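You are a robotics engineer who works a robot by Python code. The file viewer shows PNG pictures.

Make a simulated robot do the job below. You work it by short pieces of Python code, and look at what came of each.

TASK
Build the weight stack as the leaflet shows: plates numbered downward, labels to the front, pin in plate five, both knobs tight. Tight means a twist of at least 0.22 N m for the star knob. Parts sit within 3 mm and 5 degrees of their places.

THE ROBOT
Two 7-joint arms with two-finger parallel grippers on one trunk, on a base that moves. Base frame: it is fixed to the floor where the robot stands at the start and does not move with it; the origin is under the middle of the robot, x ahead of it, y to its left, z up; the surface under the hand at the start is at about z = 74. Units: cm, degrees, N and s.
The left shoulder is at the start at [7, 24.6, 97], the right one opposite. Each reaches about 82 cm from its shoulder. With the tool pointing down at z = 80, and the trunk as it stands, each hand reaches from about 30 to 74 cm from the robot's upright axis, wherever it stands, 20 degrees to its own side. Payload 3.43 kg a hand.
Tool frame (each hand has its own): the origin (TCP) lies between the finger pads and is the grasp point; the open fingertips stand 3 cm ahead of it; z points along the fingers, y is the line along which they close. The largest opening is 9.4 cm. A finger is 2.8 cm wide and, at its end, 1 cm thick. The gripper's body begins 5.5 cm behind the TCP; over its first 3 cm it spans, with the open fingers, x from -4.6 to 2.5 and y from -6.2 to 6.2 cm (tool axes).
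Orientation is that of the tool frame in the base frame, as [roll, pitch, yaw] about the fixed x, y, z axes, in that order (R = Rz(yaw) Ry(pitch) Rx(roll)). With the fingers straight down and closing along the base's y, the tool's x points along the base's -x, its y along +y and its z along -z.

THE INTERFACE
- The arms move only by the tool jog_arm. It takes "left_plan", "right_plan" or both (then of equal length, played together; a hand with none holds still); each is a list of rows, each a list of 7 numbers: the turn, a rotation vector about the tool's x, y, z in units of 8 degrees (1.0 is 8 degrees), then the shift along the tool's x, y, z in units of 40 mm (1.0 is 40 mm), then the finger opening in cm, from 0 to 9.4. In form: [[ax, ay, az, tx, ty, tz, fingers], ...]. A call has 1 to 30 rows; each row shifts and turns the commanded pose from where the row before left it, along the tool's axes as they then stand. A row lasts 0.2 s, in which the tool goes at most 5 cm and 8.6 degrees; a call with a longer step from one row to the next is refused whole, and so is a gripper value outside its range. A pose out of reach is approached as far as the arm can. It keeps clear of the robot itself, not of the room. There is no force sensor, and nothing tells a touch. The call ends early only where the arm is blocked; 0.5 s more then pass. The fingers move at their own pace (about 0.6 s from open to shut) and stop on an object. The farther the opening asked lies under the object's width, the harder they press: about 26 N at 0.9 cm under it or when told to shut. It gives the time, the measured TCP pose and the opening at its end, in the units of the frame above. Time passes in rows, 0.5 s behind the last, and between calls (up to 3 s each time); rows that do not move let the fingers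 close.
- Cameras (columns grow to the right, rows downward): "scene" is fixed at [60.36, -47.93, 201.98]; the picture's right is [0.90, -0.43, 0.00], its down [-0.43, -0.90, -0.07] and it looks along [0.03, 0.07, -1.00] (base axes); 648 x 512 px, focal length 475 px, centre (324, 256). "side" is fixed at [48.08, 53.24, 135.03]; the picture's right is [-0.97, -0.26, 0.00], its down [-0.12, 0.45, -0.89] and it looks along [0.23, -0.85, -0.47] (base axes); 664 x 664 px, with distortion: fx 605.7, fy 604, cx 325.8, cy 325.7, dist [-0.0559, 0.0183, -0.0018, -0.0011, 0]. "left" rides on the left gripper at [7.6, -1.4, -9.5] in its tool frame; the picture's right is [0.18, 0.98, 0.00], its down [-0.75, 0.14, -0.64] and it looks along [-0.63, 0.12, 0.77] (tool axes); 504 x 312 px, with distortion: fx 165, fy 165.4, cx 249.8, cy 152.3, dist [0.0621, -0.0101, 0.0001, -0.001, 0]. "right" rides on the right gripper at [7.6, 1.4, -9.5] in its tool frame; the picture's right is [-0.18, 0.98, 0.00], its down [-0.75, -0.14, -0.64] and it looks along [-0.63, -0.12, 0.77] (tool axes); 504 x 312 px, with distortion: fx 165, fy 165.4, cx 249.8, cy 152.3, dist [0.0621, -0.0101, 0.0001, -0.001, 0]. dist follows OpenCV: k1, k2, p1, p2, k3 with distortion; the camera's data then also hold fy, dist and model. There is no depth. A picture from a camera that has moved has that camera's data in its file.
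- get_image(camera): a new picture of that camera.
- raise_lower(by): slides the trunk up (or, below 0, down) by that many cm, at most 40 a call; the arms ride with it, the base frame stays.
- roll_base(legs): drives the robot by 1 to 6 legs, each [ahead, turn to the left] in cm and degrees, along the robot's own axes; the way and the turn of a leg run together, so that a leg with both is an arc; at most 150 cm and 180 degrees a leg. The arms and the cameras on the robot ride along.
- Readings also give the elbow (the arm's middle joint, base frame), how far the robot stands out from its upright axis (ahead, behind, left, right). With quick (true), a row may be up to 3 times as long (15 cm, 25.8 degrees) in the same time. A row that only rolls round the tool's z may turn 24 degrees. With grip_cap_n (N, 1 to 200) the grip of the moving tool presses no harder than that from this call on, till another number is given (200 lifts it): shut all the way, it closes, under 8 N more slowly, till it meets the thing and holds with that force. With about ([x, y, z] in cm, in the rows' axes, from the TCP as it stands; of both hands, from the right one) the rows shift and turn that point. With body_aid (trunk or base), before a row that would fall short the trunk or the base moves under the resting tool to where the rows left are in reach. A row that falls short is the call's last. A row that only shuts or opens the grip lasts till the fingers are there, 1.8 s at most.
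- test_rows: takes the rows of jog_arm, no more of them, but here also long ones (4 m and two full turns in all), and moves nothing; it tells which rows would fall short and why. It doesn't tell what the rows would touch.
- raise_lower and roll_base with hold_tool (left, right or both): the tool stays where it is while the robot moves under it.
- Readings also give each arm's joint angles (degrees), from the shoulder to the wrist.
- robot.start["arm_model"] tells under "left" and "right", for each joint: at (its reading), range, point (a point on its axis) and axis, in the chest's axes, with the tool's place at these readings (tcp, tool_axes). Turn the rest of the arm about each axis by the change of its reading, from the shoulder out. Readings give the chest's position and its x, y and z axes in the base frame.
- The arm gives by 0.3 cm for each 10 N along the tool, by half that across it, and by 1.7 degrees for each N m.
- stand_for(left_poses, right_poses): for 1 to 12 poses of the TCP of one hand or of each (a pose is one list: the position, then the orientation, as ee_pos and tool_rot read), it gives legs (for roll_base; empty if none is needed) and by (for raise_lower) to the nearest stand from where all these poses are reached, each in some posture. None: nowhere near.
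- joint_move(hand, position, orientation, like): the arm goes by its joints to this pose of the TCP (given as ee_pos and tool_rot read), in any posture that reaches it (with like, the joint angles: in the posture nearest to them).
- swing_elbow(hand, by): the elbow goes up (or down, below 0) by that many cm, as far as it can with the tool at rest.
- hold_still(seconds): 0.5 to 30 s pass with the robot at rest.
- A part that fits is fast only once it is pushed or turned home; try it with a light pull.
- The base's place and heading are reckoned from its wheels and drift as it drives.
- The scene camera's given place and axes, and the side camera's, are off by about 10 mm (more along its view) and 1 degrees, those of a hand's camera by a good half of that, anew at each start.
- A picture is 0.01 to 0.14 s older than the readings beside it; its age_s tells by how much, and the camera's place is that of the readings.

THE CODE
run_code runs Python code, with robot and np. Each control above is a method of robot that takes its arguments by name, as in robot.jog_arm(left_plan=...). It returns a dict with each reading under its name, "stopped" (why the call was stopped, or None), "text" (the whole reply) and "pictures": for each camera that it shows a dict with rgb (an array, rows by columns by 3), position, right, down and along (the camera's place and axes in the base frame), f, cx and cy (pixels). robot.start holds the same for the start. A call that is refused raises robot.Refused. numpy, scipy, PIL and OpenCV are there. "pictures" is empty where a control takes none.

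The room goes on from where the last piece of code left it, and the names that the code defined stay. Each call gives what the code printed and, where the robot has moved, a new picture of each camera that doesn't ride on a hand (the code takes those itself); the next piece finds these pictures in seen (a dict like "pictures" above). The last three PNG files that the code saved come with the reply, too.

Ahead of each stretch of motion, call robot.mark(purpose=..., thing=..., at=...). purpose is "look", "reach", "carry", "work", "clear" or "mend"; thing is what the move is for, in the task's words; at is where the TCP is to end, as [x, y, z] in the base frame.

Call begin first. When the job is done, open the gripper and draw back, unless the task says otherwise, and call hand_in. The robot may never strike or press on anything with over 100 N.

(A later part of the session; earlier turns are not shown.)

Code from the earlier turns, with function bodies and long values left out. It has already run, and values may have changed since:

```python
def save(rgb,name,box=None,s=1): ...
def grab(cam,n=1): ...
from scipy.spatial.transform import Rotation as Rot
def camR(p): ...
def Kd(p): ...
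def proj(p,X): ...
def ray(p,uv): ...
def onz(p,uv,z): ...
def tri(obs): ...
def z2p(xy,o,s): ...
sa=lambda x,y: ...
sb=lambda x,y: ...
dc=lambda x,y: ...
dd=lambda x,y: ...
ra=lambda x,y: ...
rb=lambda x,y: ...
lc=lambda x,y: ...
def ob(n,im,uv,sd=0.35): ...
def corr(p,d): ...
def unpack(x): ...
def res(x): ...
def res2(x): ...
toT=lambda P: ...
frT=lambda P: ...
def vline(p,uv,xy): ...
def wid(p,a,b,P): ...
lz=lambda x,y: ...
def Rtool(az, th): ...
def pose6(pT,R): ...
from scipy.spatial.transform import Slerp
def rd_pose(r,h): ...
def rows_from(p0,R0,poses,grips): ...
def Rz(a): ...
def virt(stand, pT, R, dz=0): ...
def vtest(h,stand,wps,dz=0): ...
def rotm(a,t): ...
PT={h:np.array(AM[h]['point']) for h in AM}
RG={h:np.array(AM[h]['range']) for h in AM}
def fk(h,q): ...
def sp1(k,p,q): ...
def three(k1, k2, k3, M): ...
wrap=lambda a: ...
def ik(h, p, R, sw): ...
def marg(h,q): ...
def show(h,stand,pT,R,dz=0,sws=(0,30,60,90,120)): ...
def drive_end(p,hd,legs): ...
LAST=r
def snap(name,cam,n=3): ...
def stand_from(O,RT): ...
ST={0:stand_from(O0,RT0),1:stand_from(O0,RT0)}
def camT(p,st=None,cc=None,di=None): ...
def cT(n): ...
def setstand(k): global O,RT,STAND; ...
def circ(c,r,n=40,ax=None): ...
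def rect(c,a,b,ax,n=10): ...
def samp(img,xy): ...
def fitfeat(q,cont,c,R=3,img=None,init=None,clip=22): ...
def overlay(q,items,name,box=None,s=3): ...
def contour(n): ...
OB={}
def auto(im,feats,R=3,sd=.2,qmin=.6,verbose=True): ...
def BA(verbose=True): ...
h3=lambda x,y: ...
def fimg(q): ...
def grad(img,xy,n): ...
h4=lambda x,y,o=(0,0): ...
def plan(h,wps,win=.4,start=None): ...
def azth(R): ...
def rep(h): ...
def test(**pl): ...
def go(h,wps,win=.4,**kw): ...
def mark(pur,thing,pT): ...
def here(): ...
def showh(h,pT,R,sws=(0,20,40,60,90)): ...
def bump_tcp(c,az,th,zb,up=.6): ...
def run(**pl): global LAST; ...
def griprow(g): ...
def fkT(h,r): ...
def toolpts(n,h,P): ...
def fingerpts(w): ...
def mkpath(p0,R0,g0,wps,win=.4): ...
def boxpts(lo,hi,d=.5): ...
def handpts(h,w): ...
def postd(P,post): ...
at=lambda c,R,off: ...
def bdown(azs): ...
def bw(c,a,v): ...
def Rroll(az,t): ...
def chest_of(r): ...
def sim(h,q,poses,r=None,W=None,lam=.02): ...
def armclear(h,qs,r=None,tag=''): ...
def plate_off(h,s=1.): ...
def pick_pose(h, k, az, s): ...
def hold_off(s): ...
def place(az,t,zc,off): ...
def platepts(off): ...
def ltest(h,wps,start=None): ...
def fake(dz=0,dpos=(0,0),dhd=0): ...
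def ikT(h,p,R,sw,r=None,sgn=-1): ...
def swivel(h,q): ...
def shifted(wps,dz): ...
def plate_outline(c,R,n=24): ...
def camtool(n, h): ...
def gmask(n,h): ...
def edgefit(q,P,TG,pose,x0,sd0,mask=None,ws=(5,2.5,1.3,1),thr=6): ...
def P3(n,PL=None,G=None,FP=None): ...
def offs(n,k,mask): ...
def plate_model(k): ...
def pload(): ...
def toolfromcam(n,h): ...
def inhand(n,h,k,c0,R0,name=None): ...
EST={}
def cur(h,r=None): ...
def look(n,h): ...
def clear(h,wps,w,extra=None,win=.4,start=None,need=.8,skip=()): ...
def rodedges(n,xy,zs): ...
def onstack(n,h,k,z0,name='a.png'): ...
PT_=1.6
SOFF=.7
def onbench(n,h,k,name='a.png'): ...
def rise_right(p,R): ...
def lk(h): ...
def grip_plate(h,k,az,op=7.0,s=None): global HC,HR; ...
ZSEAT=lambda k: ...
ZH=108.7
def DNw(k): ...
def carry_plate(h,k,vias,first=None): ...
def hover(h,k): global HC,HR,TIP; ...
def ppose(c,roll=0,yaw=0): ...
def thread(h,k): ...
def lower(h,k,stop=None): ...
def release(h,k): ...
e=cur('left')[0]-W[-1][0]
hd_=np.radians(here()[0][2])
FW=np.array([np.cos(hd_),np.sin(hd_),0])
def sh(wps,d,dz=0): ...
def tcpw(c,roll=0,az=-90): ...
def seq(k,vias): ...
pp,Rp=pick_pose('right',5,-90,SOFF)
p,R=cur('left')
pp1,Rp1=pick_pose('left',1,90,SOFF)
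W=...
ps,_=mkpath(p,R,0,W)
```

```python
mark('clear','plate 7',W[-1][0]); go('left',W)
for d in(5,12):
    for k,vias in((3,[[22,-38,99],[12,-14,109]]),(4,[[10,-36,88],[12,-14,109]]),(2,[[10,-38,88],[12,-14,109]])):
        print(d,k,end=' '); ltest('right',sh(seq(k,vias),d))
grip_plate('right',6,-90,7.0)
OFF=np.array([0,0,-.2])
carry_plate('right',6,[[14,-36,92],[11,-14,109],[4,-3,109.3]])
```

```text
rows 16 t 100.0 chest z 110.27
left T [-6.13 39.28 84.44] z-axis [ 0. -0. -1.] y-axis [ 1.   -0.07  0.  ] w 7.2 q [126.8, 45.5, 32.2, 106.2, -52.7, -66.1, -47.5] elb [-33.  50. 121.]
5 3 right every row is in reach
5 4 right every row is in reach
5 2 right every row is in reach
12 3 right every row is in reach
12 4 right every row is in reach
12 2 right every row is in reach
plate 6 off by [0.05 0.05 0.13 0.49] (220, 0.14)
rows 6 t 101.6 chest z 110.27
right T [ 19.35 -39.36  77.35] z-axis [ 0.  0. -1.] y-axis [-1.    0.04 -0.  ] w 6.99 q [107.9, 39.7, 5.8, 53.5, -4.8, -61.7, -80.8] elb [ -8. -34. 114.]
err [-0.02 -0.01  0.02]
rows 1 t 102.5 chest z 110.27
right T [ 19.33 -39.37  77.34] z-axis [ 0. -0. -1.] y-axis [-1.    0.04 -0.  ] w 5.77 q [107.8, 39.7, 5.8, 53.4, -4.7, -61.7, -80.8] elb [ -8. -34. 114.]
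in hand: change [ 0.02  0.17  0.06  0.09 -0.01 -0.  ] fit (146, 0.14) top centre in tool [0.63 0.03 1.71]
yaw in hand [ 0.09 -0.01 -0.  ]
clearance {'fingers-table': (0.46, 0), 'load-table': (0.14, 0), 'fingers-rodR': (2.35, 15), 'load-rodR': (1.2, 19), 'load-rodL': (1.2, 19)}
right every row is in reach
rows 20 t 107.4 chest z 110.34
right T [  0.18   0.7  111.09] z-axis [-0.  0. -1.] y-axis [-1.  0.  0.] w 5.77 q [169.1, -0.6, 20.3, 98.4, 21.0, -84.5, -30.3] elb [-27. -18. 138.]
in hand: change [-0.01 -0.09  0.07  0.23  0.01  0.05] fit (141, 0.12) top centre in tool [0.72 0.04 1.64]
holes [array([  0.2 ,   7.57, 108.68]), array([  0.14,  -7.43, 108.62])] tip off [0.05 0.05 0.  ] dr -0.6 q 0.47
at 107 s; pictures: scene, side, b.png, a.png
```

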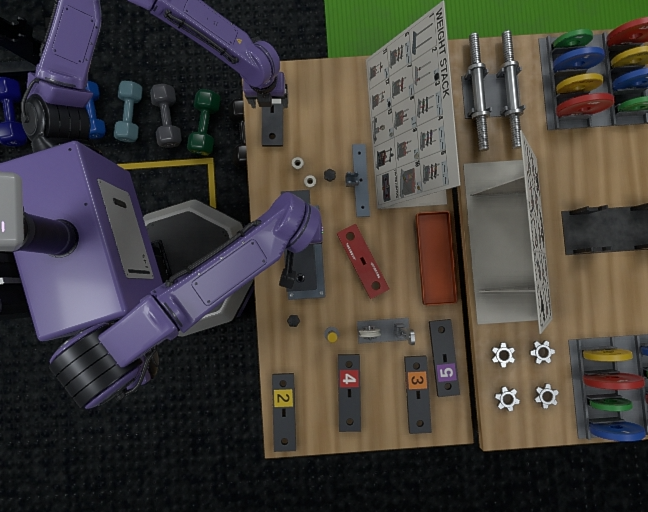

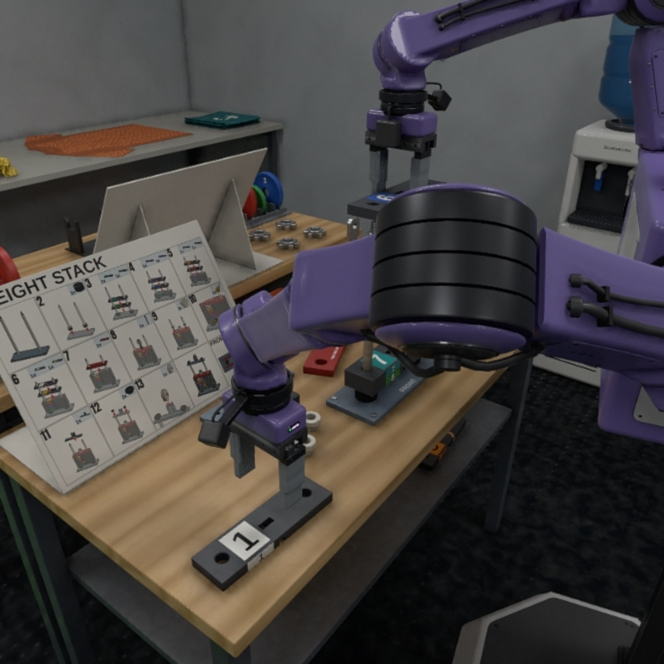

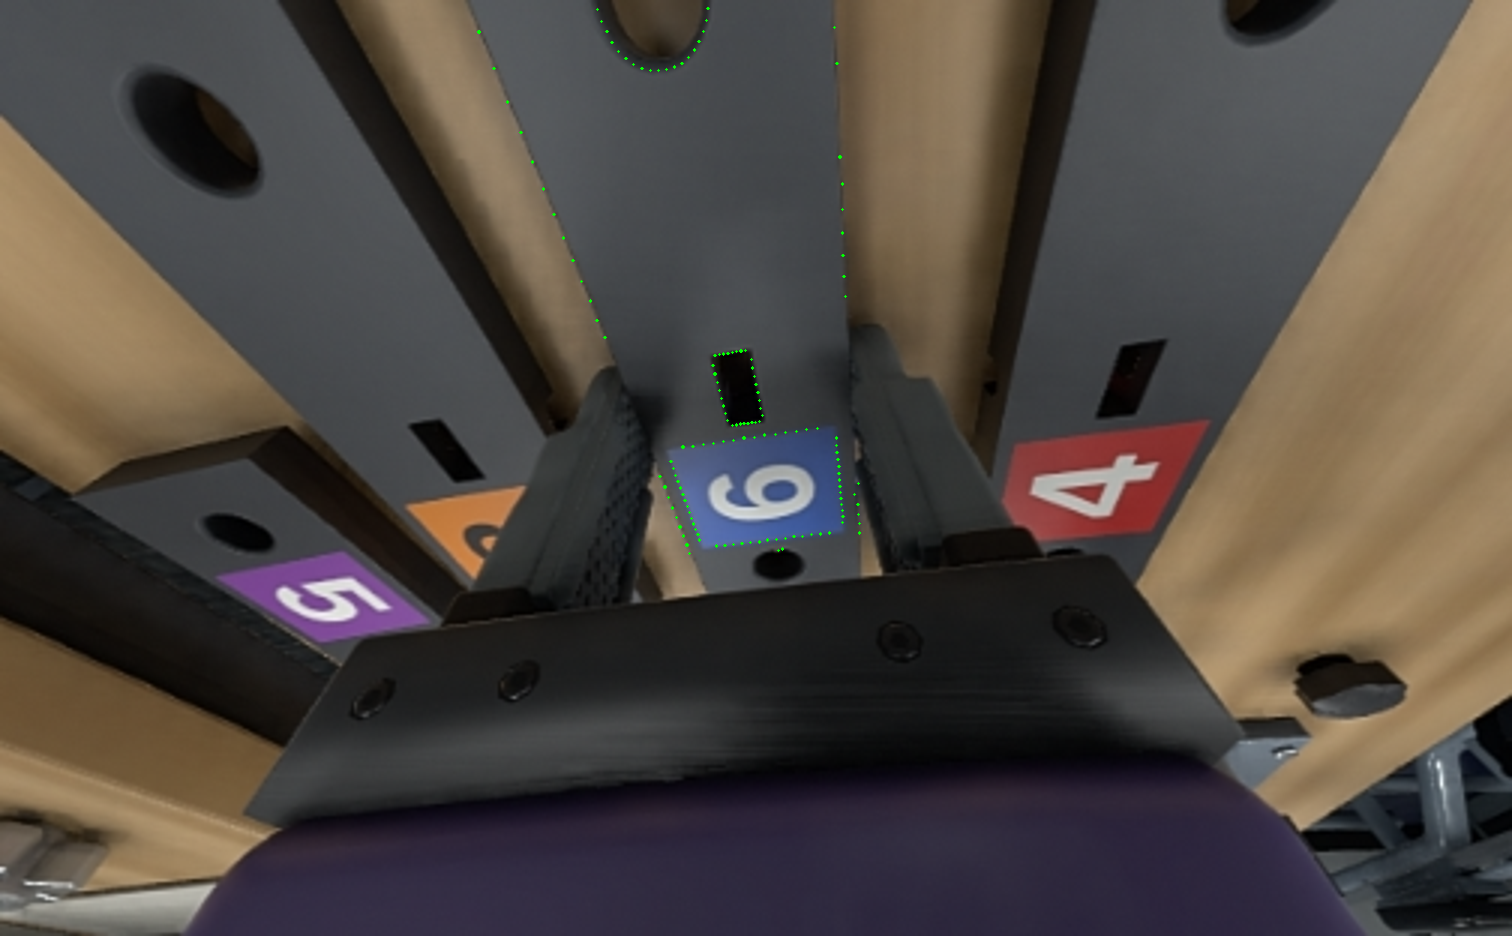

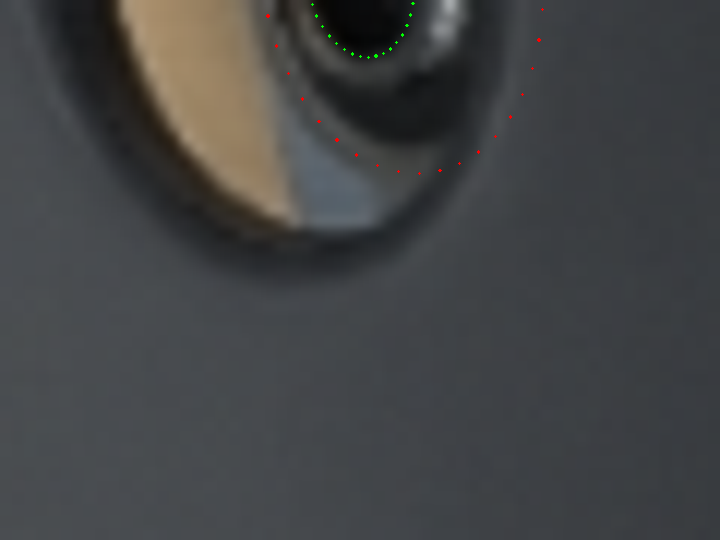

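```python
OFF=np.array([.04,.04,-.2]); thread('right',6); lower('right',6); release('right',6)
```

```text
rows 8 t 109.4 chest z 110.34
right T [  0.03   0.76 107.07] z-axis [-0.   -0.01 -1.  ] y-axis [-1. -0.  0.] w 5.77 q [167.2, -1.4, 20.3, 102.9, 17.6, -76.5, -33.0] elb [-26. -17. 138.]
err [-0.05  0.    0.03]
clearance {'body-rodL': (1.29, 8), 'camera-rodR': (0.61, 7)}
 arm {'wrist-rodL': (1.1, 14), 'forearm-rodL': (1.6, 14), 'wrist-rodR': (2.72, 14), 'forearm-rodR': (2.91, 15)} min joint margin [  3.  10. 127.  30. 147.  89. 128.] end q [144. -13.  16. 113.   2. -29. -44.] elb [-18.  -9. 131.]
rows 16 t 112.8 chest z 110.35
right T [-0.14  0.8  84.55] z-axis [ 0.09  0.   -1.  ] y-axis [-1.   -0.   -0.09] w 5.78 q [143.6, -12.1, 16.1, 112.6, 0.6, -29.3, -42.6] elb [-17. -10. 131.]
err [-0.01  0.04  0.21]
rows 1 t 114.3 chest z 110.33
right T [-0.07  0.74 84.38] z-axis [ 0.09 -0.   -1.  ] y-axis [-1.    0.01 -0.09] w 7.21 q [143.4, -12.6, 15.9, 112.6, 0.6, -28.5, -42.3] elb [-18. -10. 131.]
plate 6 top centre [ 0.11  0.05 82.51] turn [ 0.02  0.02 -0.01] (164, 0.16)
at 114 s; pictures: scene, side, b.png
```

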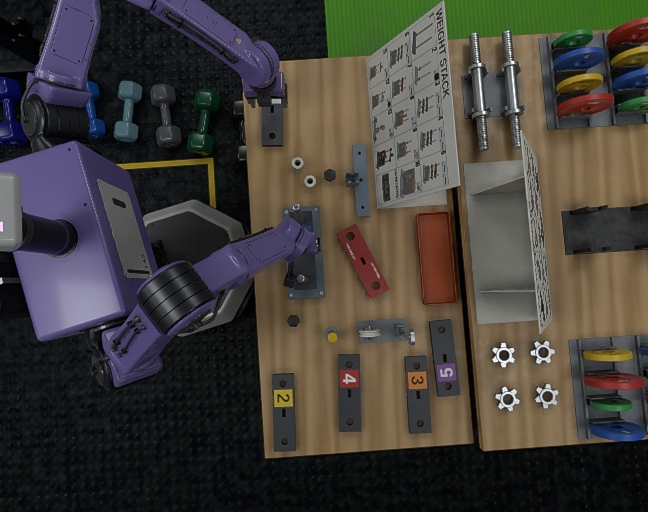

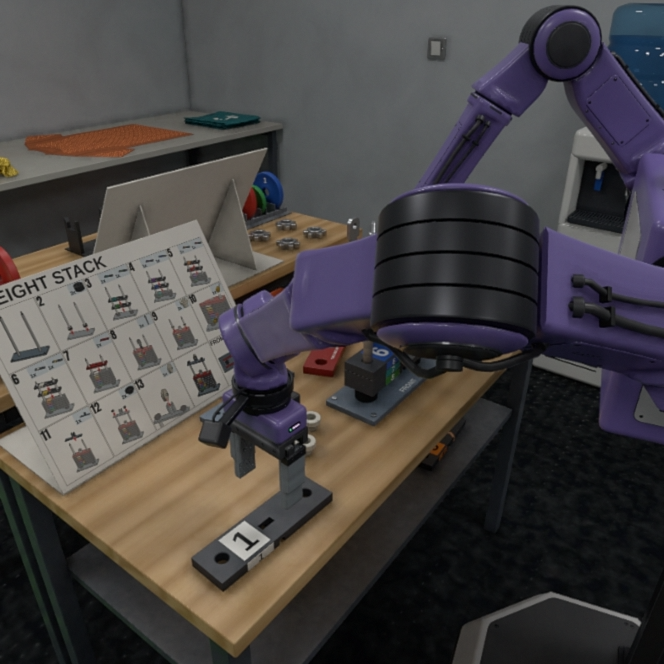

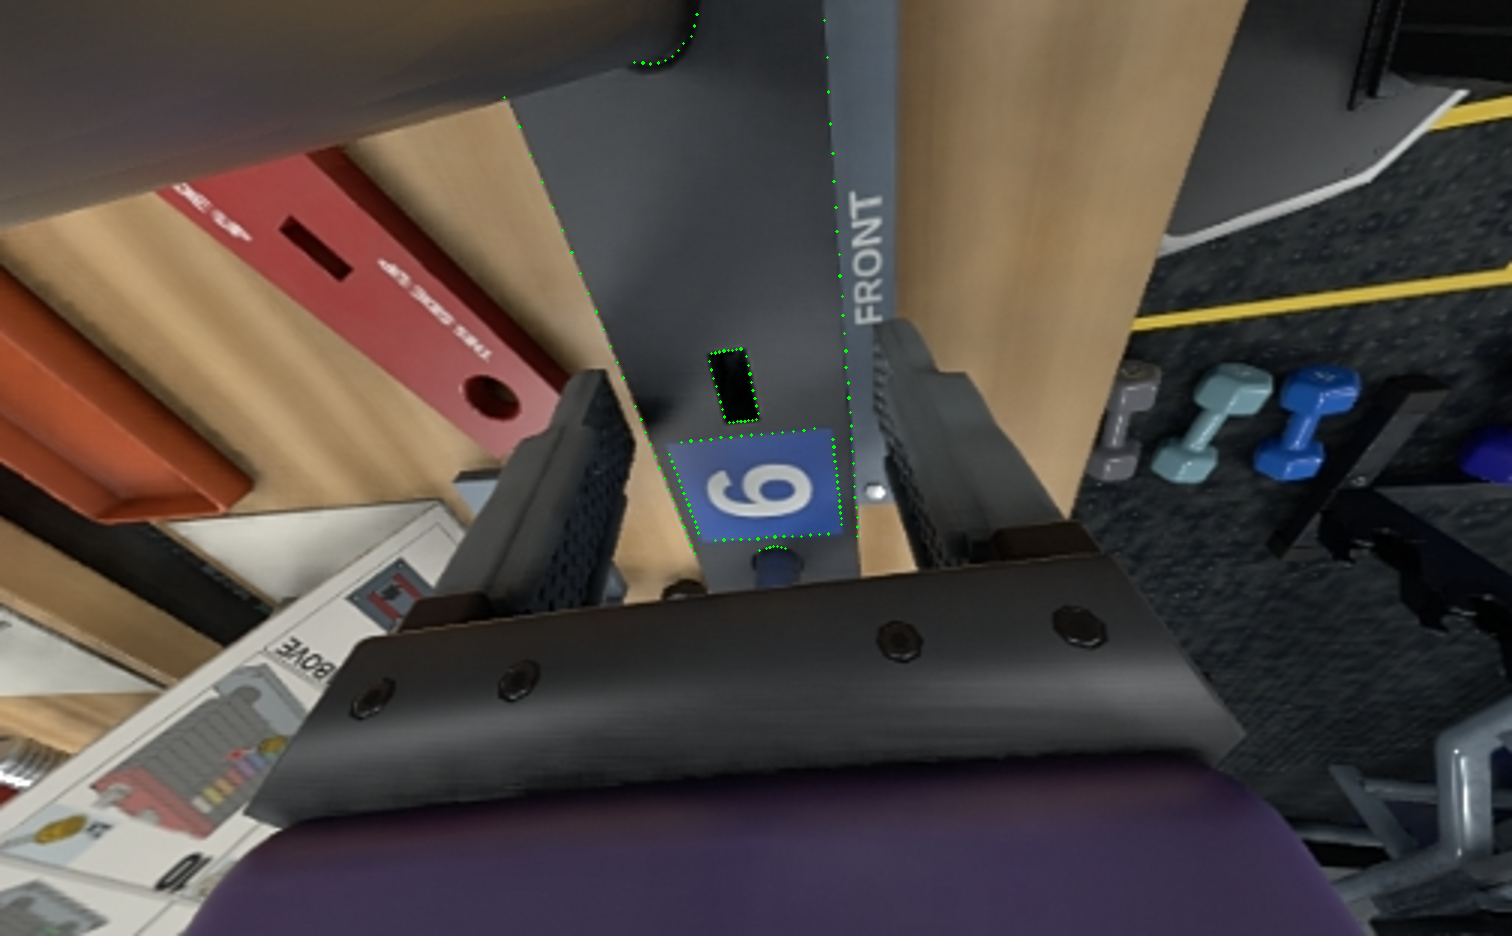

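```python
p,R=cur('right'); pp5,Rp5=pick_pose('right',5,-90,SOFF); DD=12.5
W=rise_right(p,R)[:4]+[(np.array([10,-14,111]),Rtool(-125,0),None,24,42),(np.array([17,-30,102]),Rtool(-200,0),None,24,42),(pp5-DD*FW+[0,0,13],Rp5,None,24,42)]
clear('right',W,7.2,need=.45); ps,_=mkpath(p,R,0,W); armclear('right',sim('right',LAST['right_joint angles'],ps)); print(len(ps))
clear('right',[(pp5+[0,0,13],Rp5,None,10),(pp5,Rp5,None,10)],7.2,start=W[-1][:2],need=1.5)
mark('reach','plate 5',pp5); go('right',W)
LAST=robot.roll_base(legs=[[DD,0]]); print(LAST['stopped'],LAST['robot x, y, heading'])
ST[2]=ST[1].copy(); setstand(2); rep('right'); rep('left')
n=lk('right'); o=auto(n,['p5a','p5b','p5s','p3a','p3b','p3l','p3s','p4a','p4b','p2a','p2b','p2l','redL','redR'],5); overlay(cT(n),o,'a.png')
n=lk('left'); o=auto(n,['p1a','p1b','p1l','p1s','bush1','bush2','barL','barR','redL'],5); overlay(cT(n),o,'b.png')
```

```text
clearance {'body-rodL': (1.02, 3), 'camera-rodR': (0.65, 0), 'fingers-rodR': (2.08, 9)}
 arm {'wrist-rodL': (1.15, 0), 'forearm-rodL': (1.65, 0), 'wrist-rodR': (2.72, 0), 'forearm-rodR': (2.97, 0)} min joint margin [  2.  11. 116.  29. 117.  77.  83.] end q [114.  15. -31.  48.  47. -81.  89.] elb [ -7. -24. 119.]
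30
clearance {'fingers-table': (0.33, 14)}
rows 30 t 120.6 chest z 110.32
right T [ 23.42 -34.51  90.18] z-axis [-0.01 -0.   -1.  ] y-axis [ 1.    0.03 -0.01] w 7.21 q [113.8, 15.7, -29.9, 47.7, 45.8, -81.5, 90.3] elb [ -7. -24. 119.]
None [29.45, -22.17, -8.5]
right T [ 35.58 -31.56  90.18] z-axis [-0.01 -0.   -1.  ] y-axis [ 1.    0.03 -0.01] w 7.21 q [113.9, 15.6, -29.9, 48.0, 45.7, -81.2, 90.1] elb [  5. -21. 119.]
left T [ 6.  42.1 84.4] z-axis [ 0. -0. -1.] y-axis [ 1.   -0.06  0.  ] w 7.2 q [126.8, 45.4, 32.2, 106.3, -52.7, -66.1, -47.3] elb [-21.  53. 121.]
R29 p5a[-0.2  0.3]r-0.0q1.0 p5s[-0.4  0.7]r0.2q0.9 p3a[-0.6  0.2]r0.1q1.0 p3b[-0.3  0.4]r-0.4q1.0 p3l[-0.5  0.5]r0.0q0.8 p3s[-0.4  0.3]r0.0q0.9 p4a[-0.5  0.5]r-0.2q0.9 p4b[-0.5  0.3]r-0.3q1.0 p2b[-0.1  0.5]r-0.4q1.0 p2l[-0.2  0.3]r0.1q0.8
L30 p1a[-1.1  2.3]r-0.0q0.8 p1b[-1.   1.5]r-0.3q1.0 p1l[-1.2  1.9]r-0.1q1.0 p1s[-1.   1.5]r-0.1q1.0 barL[-0.4  0.9]r-0.2q0.8
at 122 s; pictures: scene, side, a.png, b.png
```

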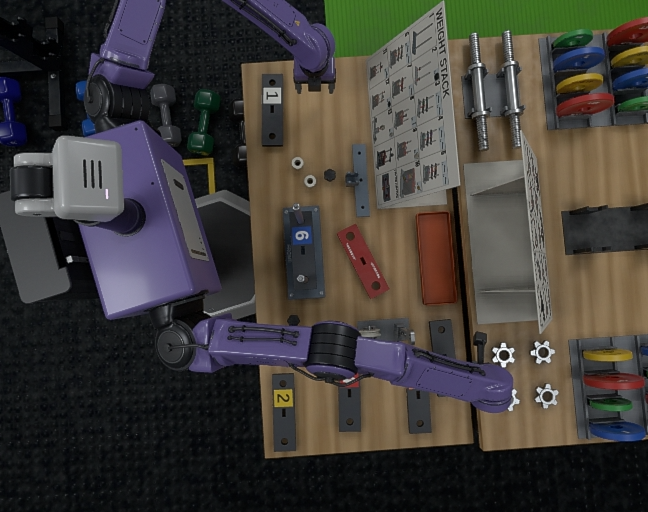

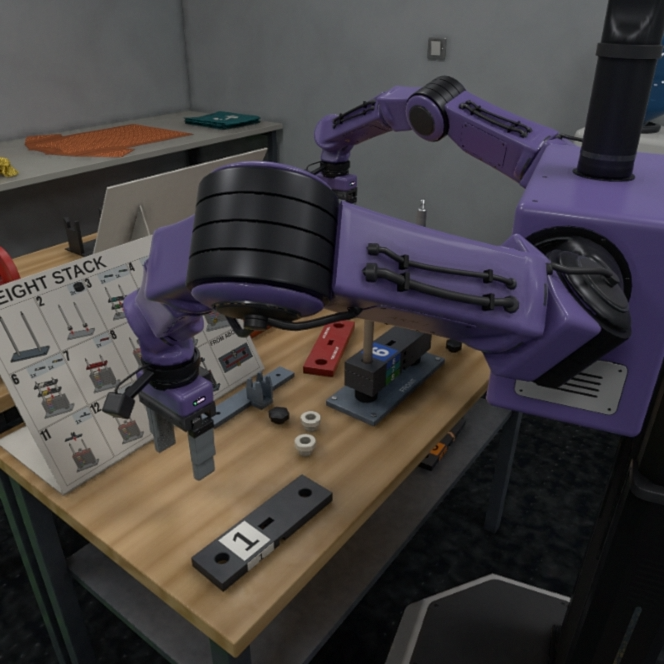

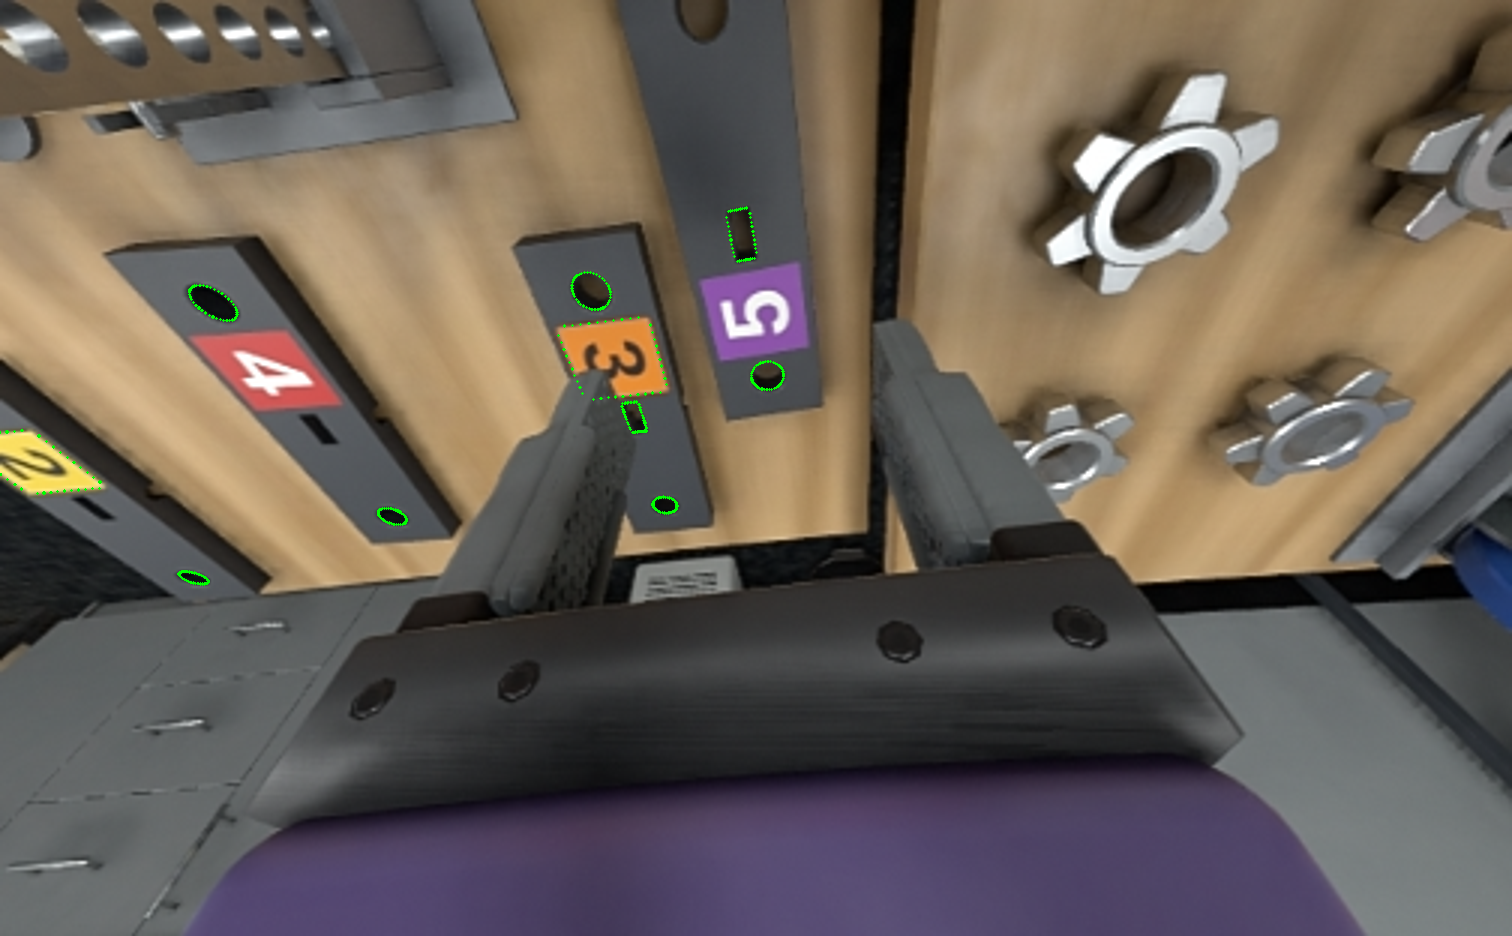

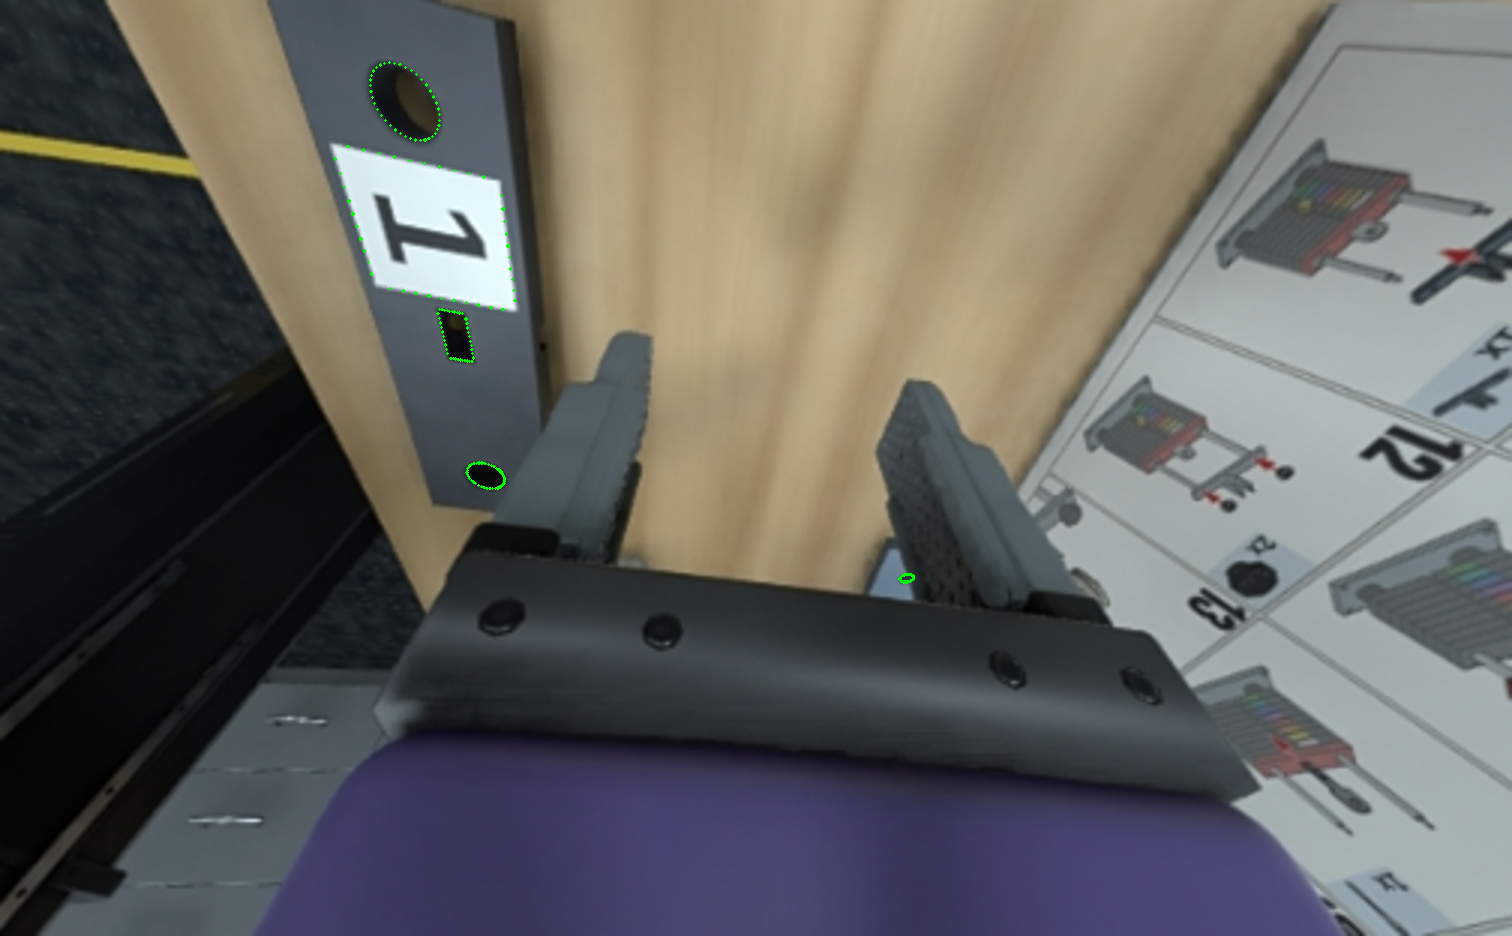

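```python
OB['R29'].pop('p3l',None); OB['R29'].pop('p2l',None); OB['L30'].pop('barL',None)
BA(); EST.clear(); look('tmp','right')
pp5,Rp5=pick_pose('right',5,-90,SOFF)
W=[(pp5+[0,0,3],Rp5,6.7,14)]; ps,_=mkpath(*cur('right'),0,W+[(pp5,Rp5,None,10)]); armclear('right',sim('right',LAST['right_joint angles'],ps))
assert ltest('right',W+[(pp5,Rp5)])
go('right',W)
n=lk('right'); onbench(n,'right',5,'a.png'); onbench(n,'right',3,None)
q=cT(n); p,R=cur('right'); overlay(q,[(proj(q,np.array([[x,s*(6.7/2+t),4.75] for s in(1,-1) for t in(0,1.05) for x in np.linspace(-1.4,1.4,8)])@R.T+p),'red')],'b.png',(170,60,340,200),7)
```

```text
chi2 118 of 564
left [-0.52 -0.   -0.41  0.75 -0.29  0.05] sd [0.07 0.05 0.11 0.05 0.05 0.06]
right [ 0.08  0.07  0.08 -0.03  0.65 -0.17] sd [0.05 0.08 0.09 0.08 0.06 0.05]
stand [ 59.9  -39.12 -22.3 ] sd [0.07 0.07 0.1 ] {'zt': 75.62, 'zred': 75.55, 'lab': 3.77, 'labu': 0.0, 'su': 4.04, 'sv': 11.22, 'zs': 75.35, 'ztip': 106.56, 'hd': 7.5, 'hz': 0.1} sd zt 0.10
 arm {'forearm-stem': (2.37, 7)} min joint margin [ 56.  38. 117.  37. 117.  84.  83.] end q [ 96.  18. -26.  39.  47. -71.  86.] elb [  7. -22. 111.]
right every row is in reach
rows 6 t 123.8 chest z 110.3
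right T [ 35.63 -31.41  80.28] z-axis [-0.   -0.01 -1.  ] y-axis [ 1.    0.03 -0.  ] w 6.7 q [101.1, 17.7, -26.2, 42.2, 45.5, -72.6, 87.1] elb [  7. -21. 113.]
plate 5 off by [ 0.03 -0.06 -0.08 -0.04] (219, 0.15)
plate 3 off by [-0.03 -0.08 -0.18  0.23] (48, 0.1)
at 124 s; pictures: scene, side, a.png, b.png
```

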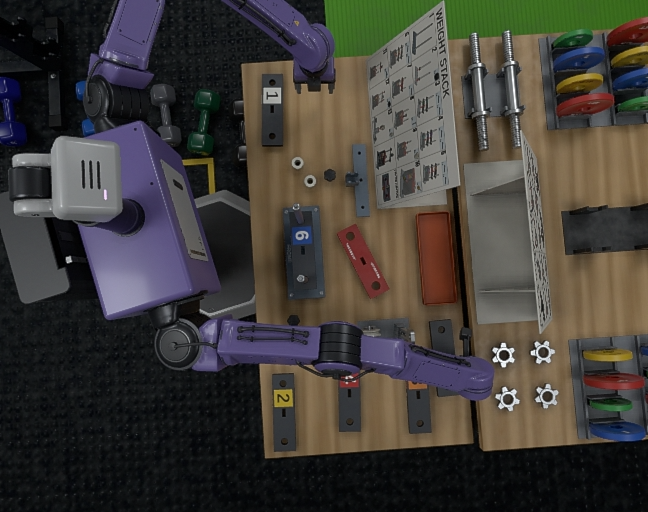

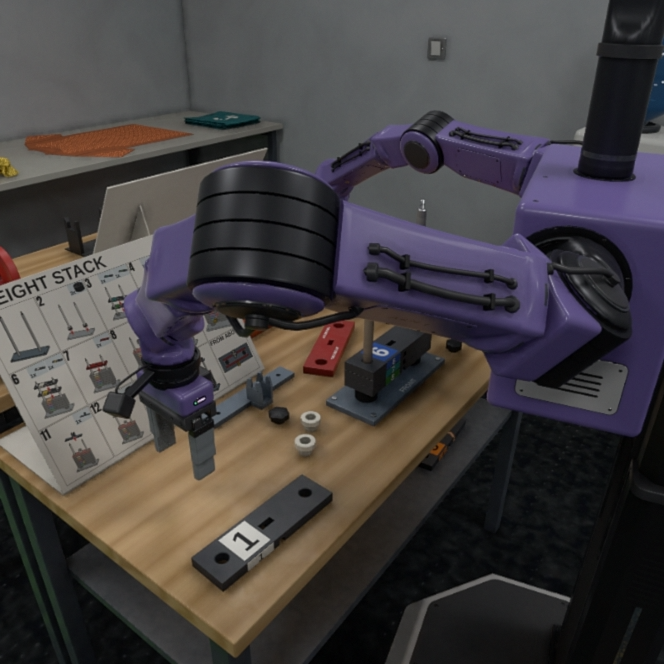

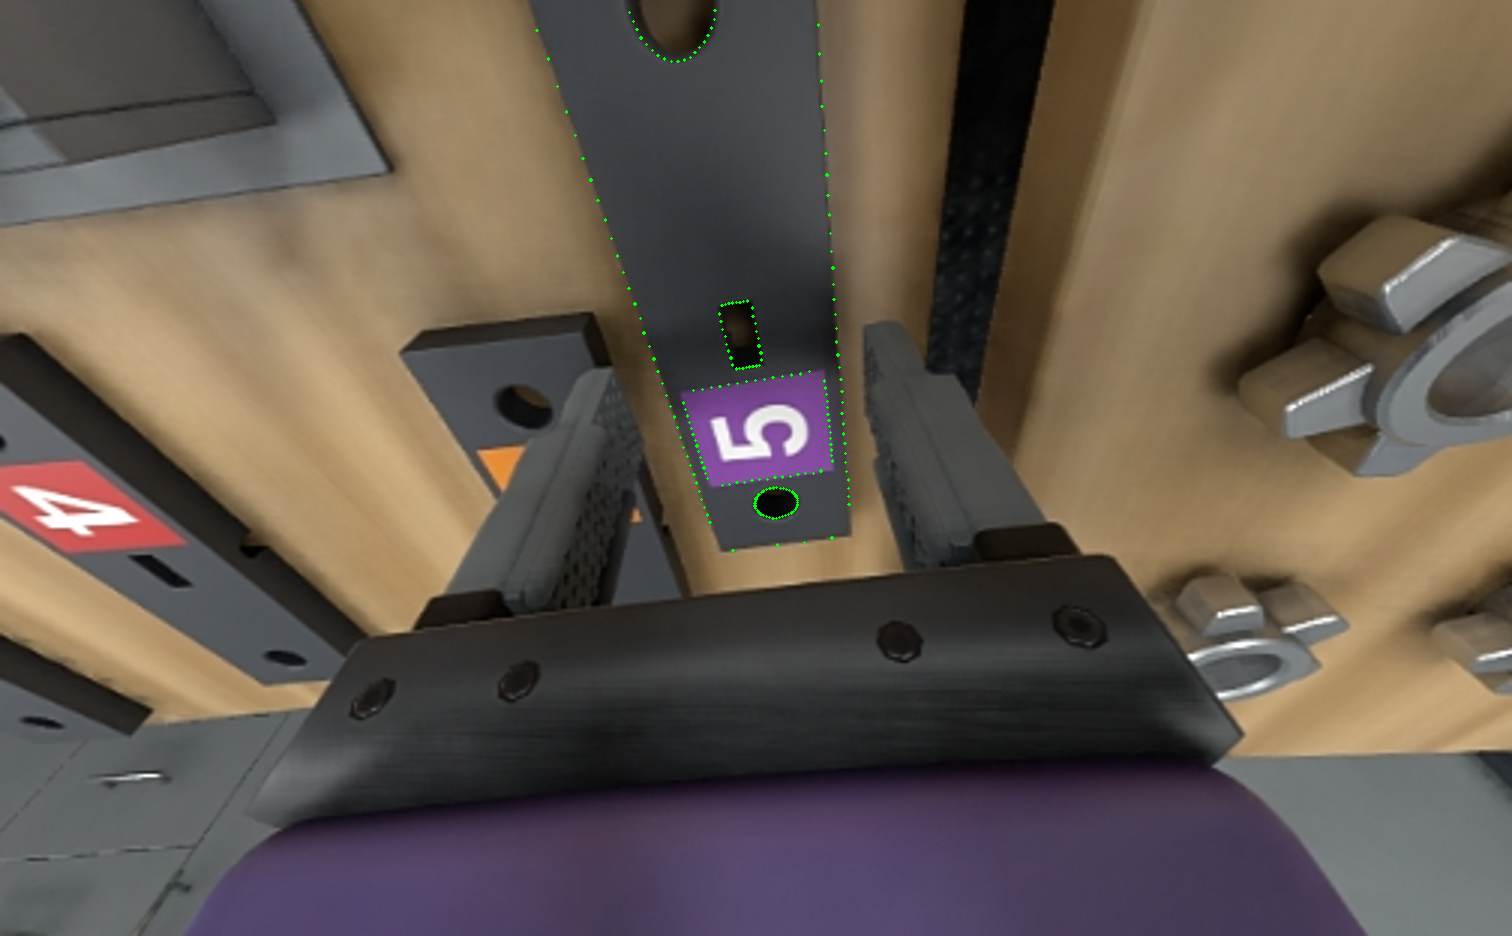

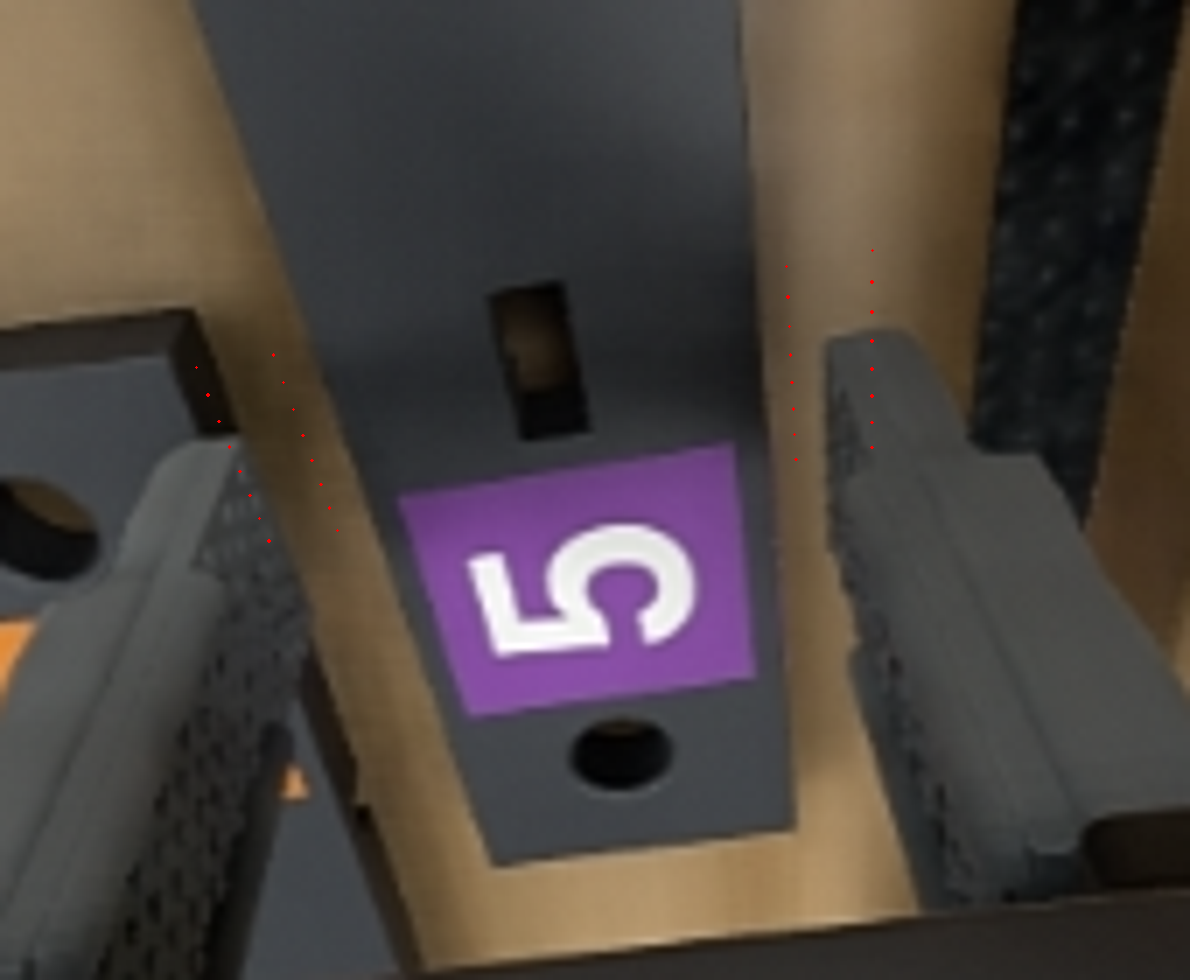

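```python
def sim(h,q,poses,r=None,lam=.02):
    c,M=chest_of(r or LAST); q=np.array(q,float); out=[]; p0,R0,_,_=fk(h,q); lo=RG[h][:,0]+.3; hi=RG[h][:,1]-.3; lo[1]=-16
    for pT,RTt in poses:
        p1,R1=M.T@(pT-c),M.T@RTt; sl=Slerp([0,1],Rot.from_matrix([R0,R1])); n=max(2,int(max(np.linalg.norm(p1-p0)/1.5,np.degrees(Rot.from_matrix(R0.T@R1).magnitude())/3)))
        for t in np.linspace(0,1,n+1)[1:]:
            pt,Rt=p0+(p1-p0)*t,sl(t).as_matrix()
            for it in range(3):
                p,R,P,A=fk(h,q); J=np.vstack([np.cross(A,p-P).T/100,A.T*.3]); e=np.r_[(pt-p)/100,.3*Rot.from_matrix(Rt@R.T).as_rotvec()]; W=np.ones(7)
                for _ in range(3):
                    Jw=J*W; dq=np.degrees(W*(Jw.T@np.linalg.solve(Jw@Jw.T+(lam*.3)**2*np.eye(6),e))); bad=((q+dq>hi)&(dq>0))|((q+dq<lo)&(dq<0))
                    if not bad.any(): break
                    W[bad]=0
                q=q+dq
        p0,R0=p1,R1; out.append(q.copy())
    return out
grip_plate('right',5,-90,6.7)
OFF=np.array([0,0,-.2]); p,R=cur('right')
V5=[[31,-37,88,-150],[22,-33,101,-85],[12,-14,109,-20],[4,-3,109.3,0]]
W=[(p+[0,0,4],R,None,10)]+[(*ppose(v[:3],0,v[3]),None,22,42) for v in V5]+[(*ppose([0,0,ZH]),None,10)]
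clear('right',W,5.8,pload(),need=1); ps,_=mkpath(p,R,0,W); print(len(ps)); qs=sim('right',LAST['right_joint angles'],ps); armclear('right',qs); print(swivel('right',qs[-1]))
ps2,_=mkpath(*ps[-1],0,DNw(5)); q2=sim('right',qs[-1],ps2); armclear('right',q2); print(swivel('right',q2[-1])); ltest('right',W+DNw(5))
```

```text
plate 5 off by [ 0.03 -0.06 -0.08 -0.04] (219, 0.15)
rows 5 t 125.2 chest z 110.3
right T [ 35.7  -31.57  77.55] z-axis [-0.  0. -1.] y-axis [1.   0.04 0.  ] w 6.7 q [96.0, 19.0, -24.5, 37.5, 46.0, -72.1, 86.9] elb [  6. -22. 111.]
err [ 0.03 -0.06  0.22]
rows 1 t 126.1 chest z 110.3
right T [ 35.7  -31.58  77.55] z-axis [ 0.  0. -1.] y-axis [1.   0.04 0.  ] w 5.8 q [96.0, 19.1, -24.5, 37.5, 46.0, -72.1, 87.0] elb [  6. -22. 111.]
in hand: change [ 0.07 -0.05  0.1   0.55  0.01 -0.04] fit (149, 0.19) top centre in tool [0.74 0.05 1.84]
yaw in hand [ 0.55  0.01 -0.04]
clearance {'fingers-table': (0.69, 0), 'load-table': (0.23, 0), 'load-stem': (2.47, 7), 'fingers-rodR': (2.7, 24), 'load-rodR': (1.2, 28), 'load-rodL': (1.2, 28)}
29
 arm {'forearm-stem': (2.93, 0)} min joint margin [ 1.  9. 10. 22. 31. 69. 85.] end q [ 169.  135.  137.  122. -133.  -43.   65.] elb [-23. -41.  92.]
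-156
 arm {} min joint margin [ 14. -21.   3.   3.   4.   3.   4.] end q [ 156.  168.  144.  141. -160. -161.  168.] elb [-34. -29.  86.]
175
right every row is in reach
at 126 s; pictures: scene, side, a.png, b.png
```

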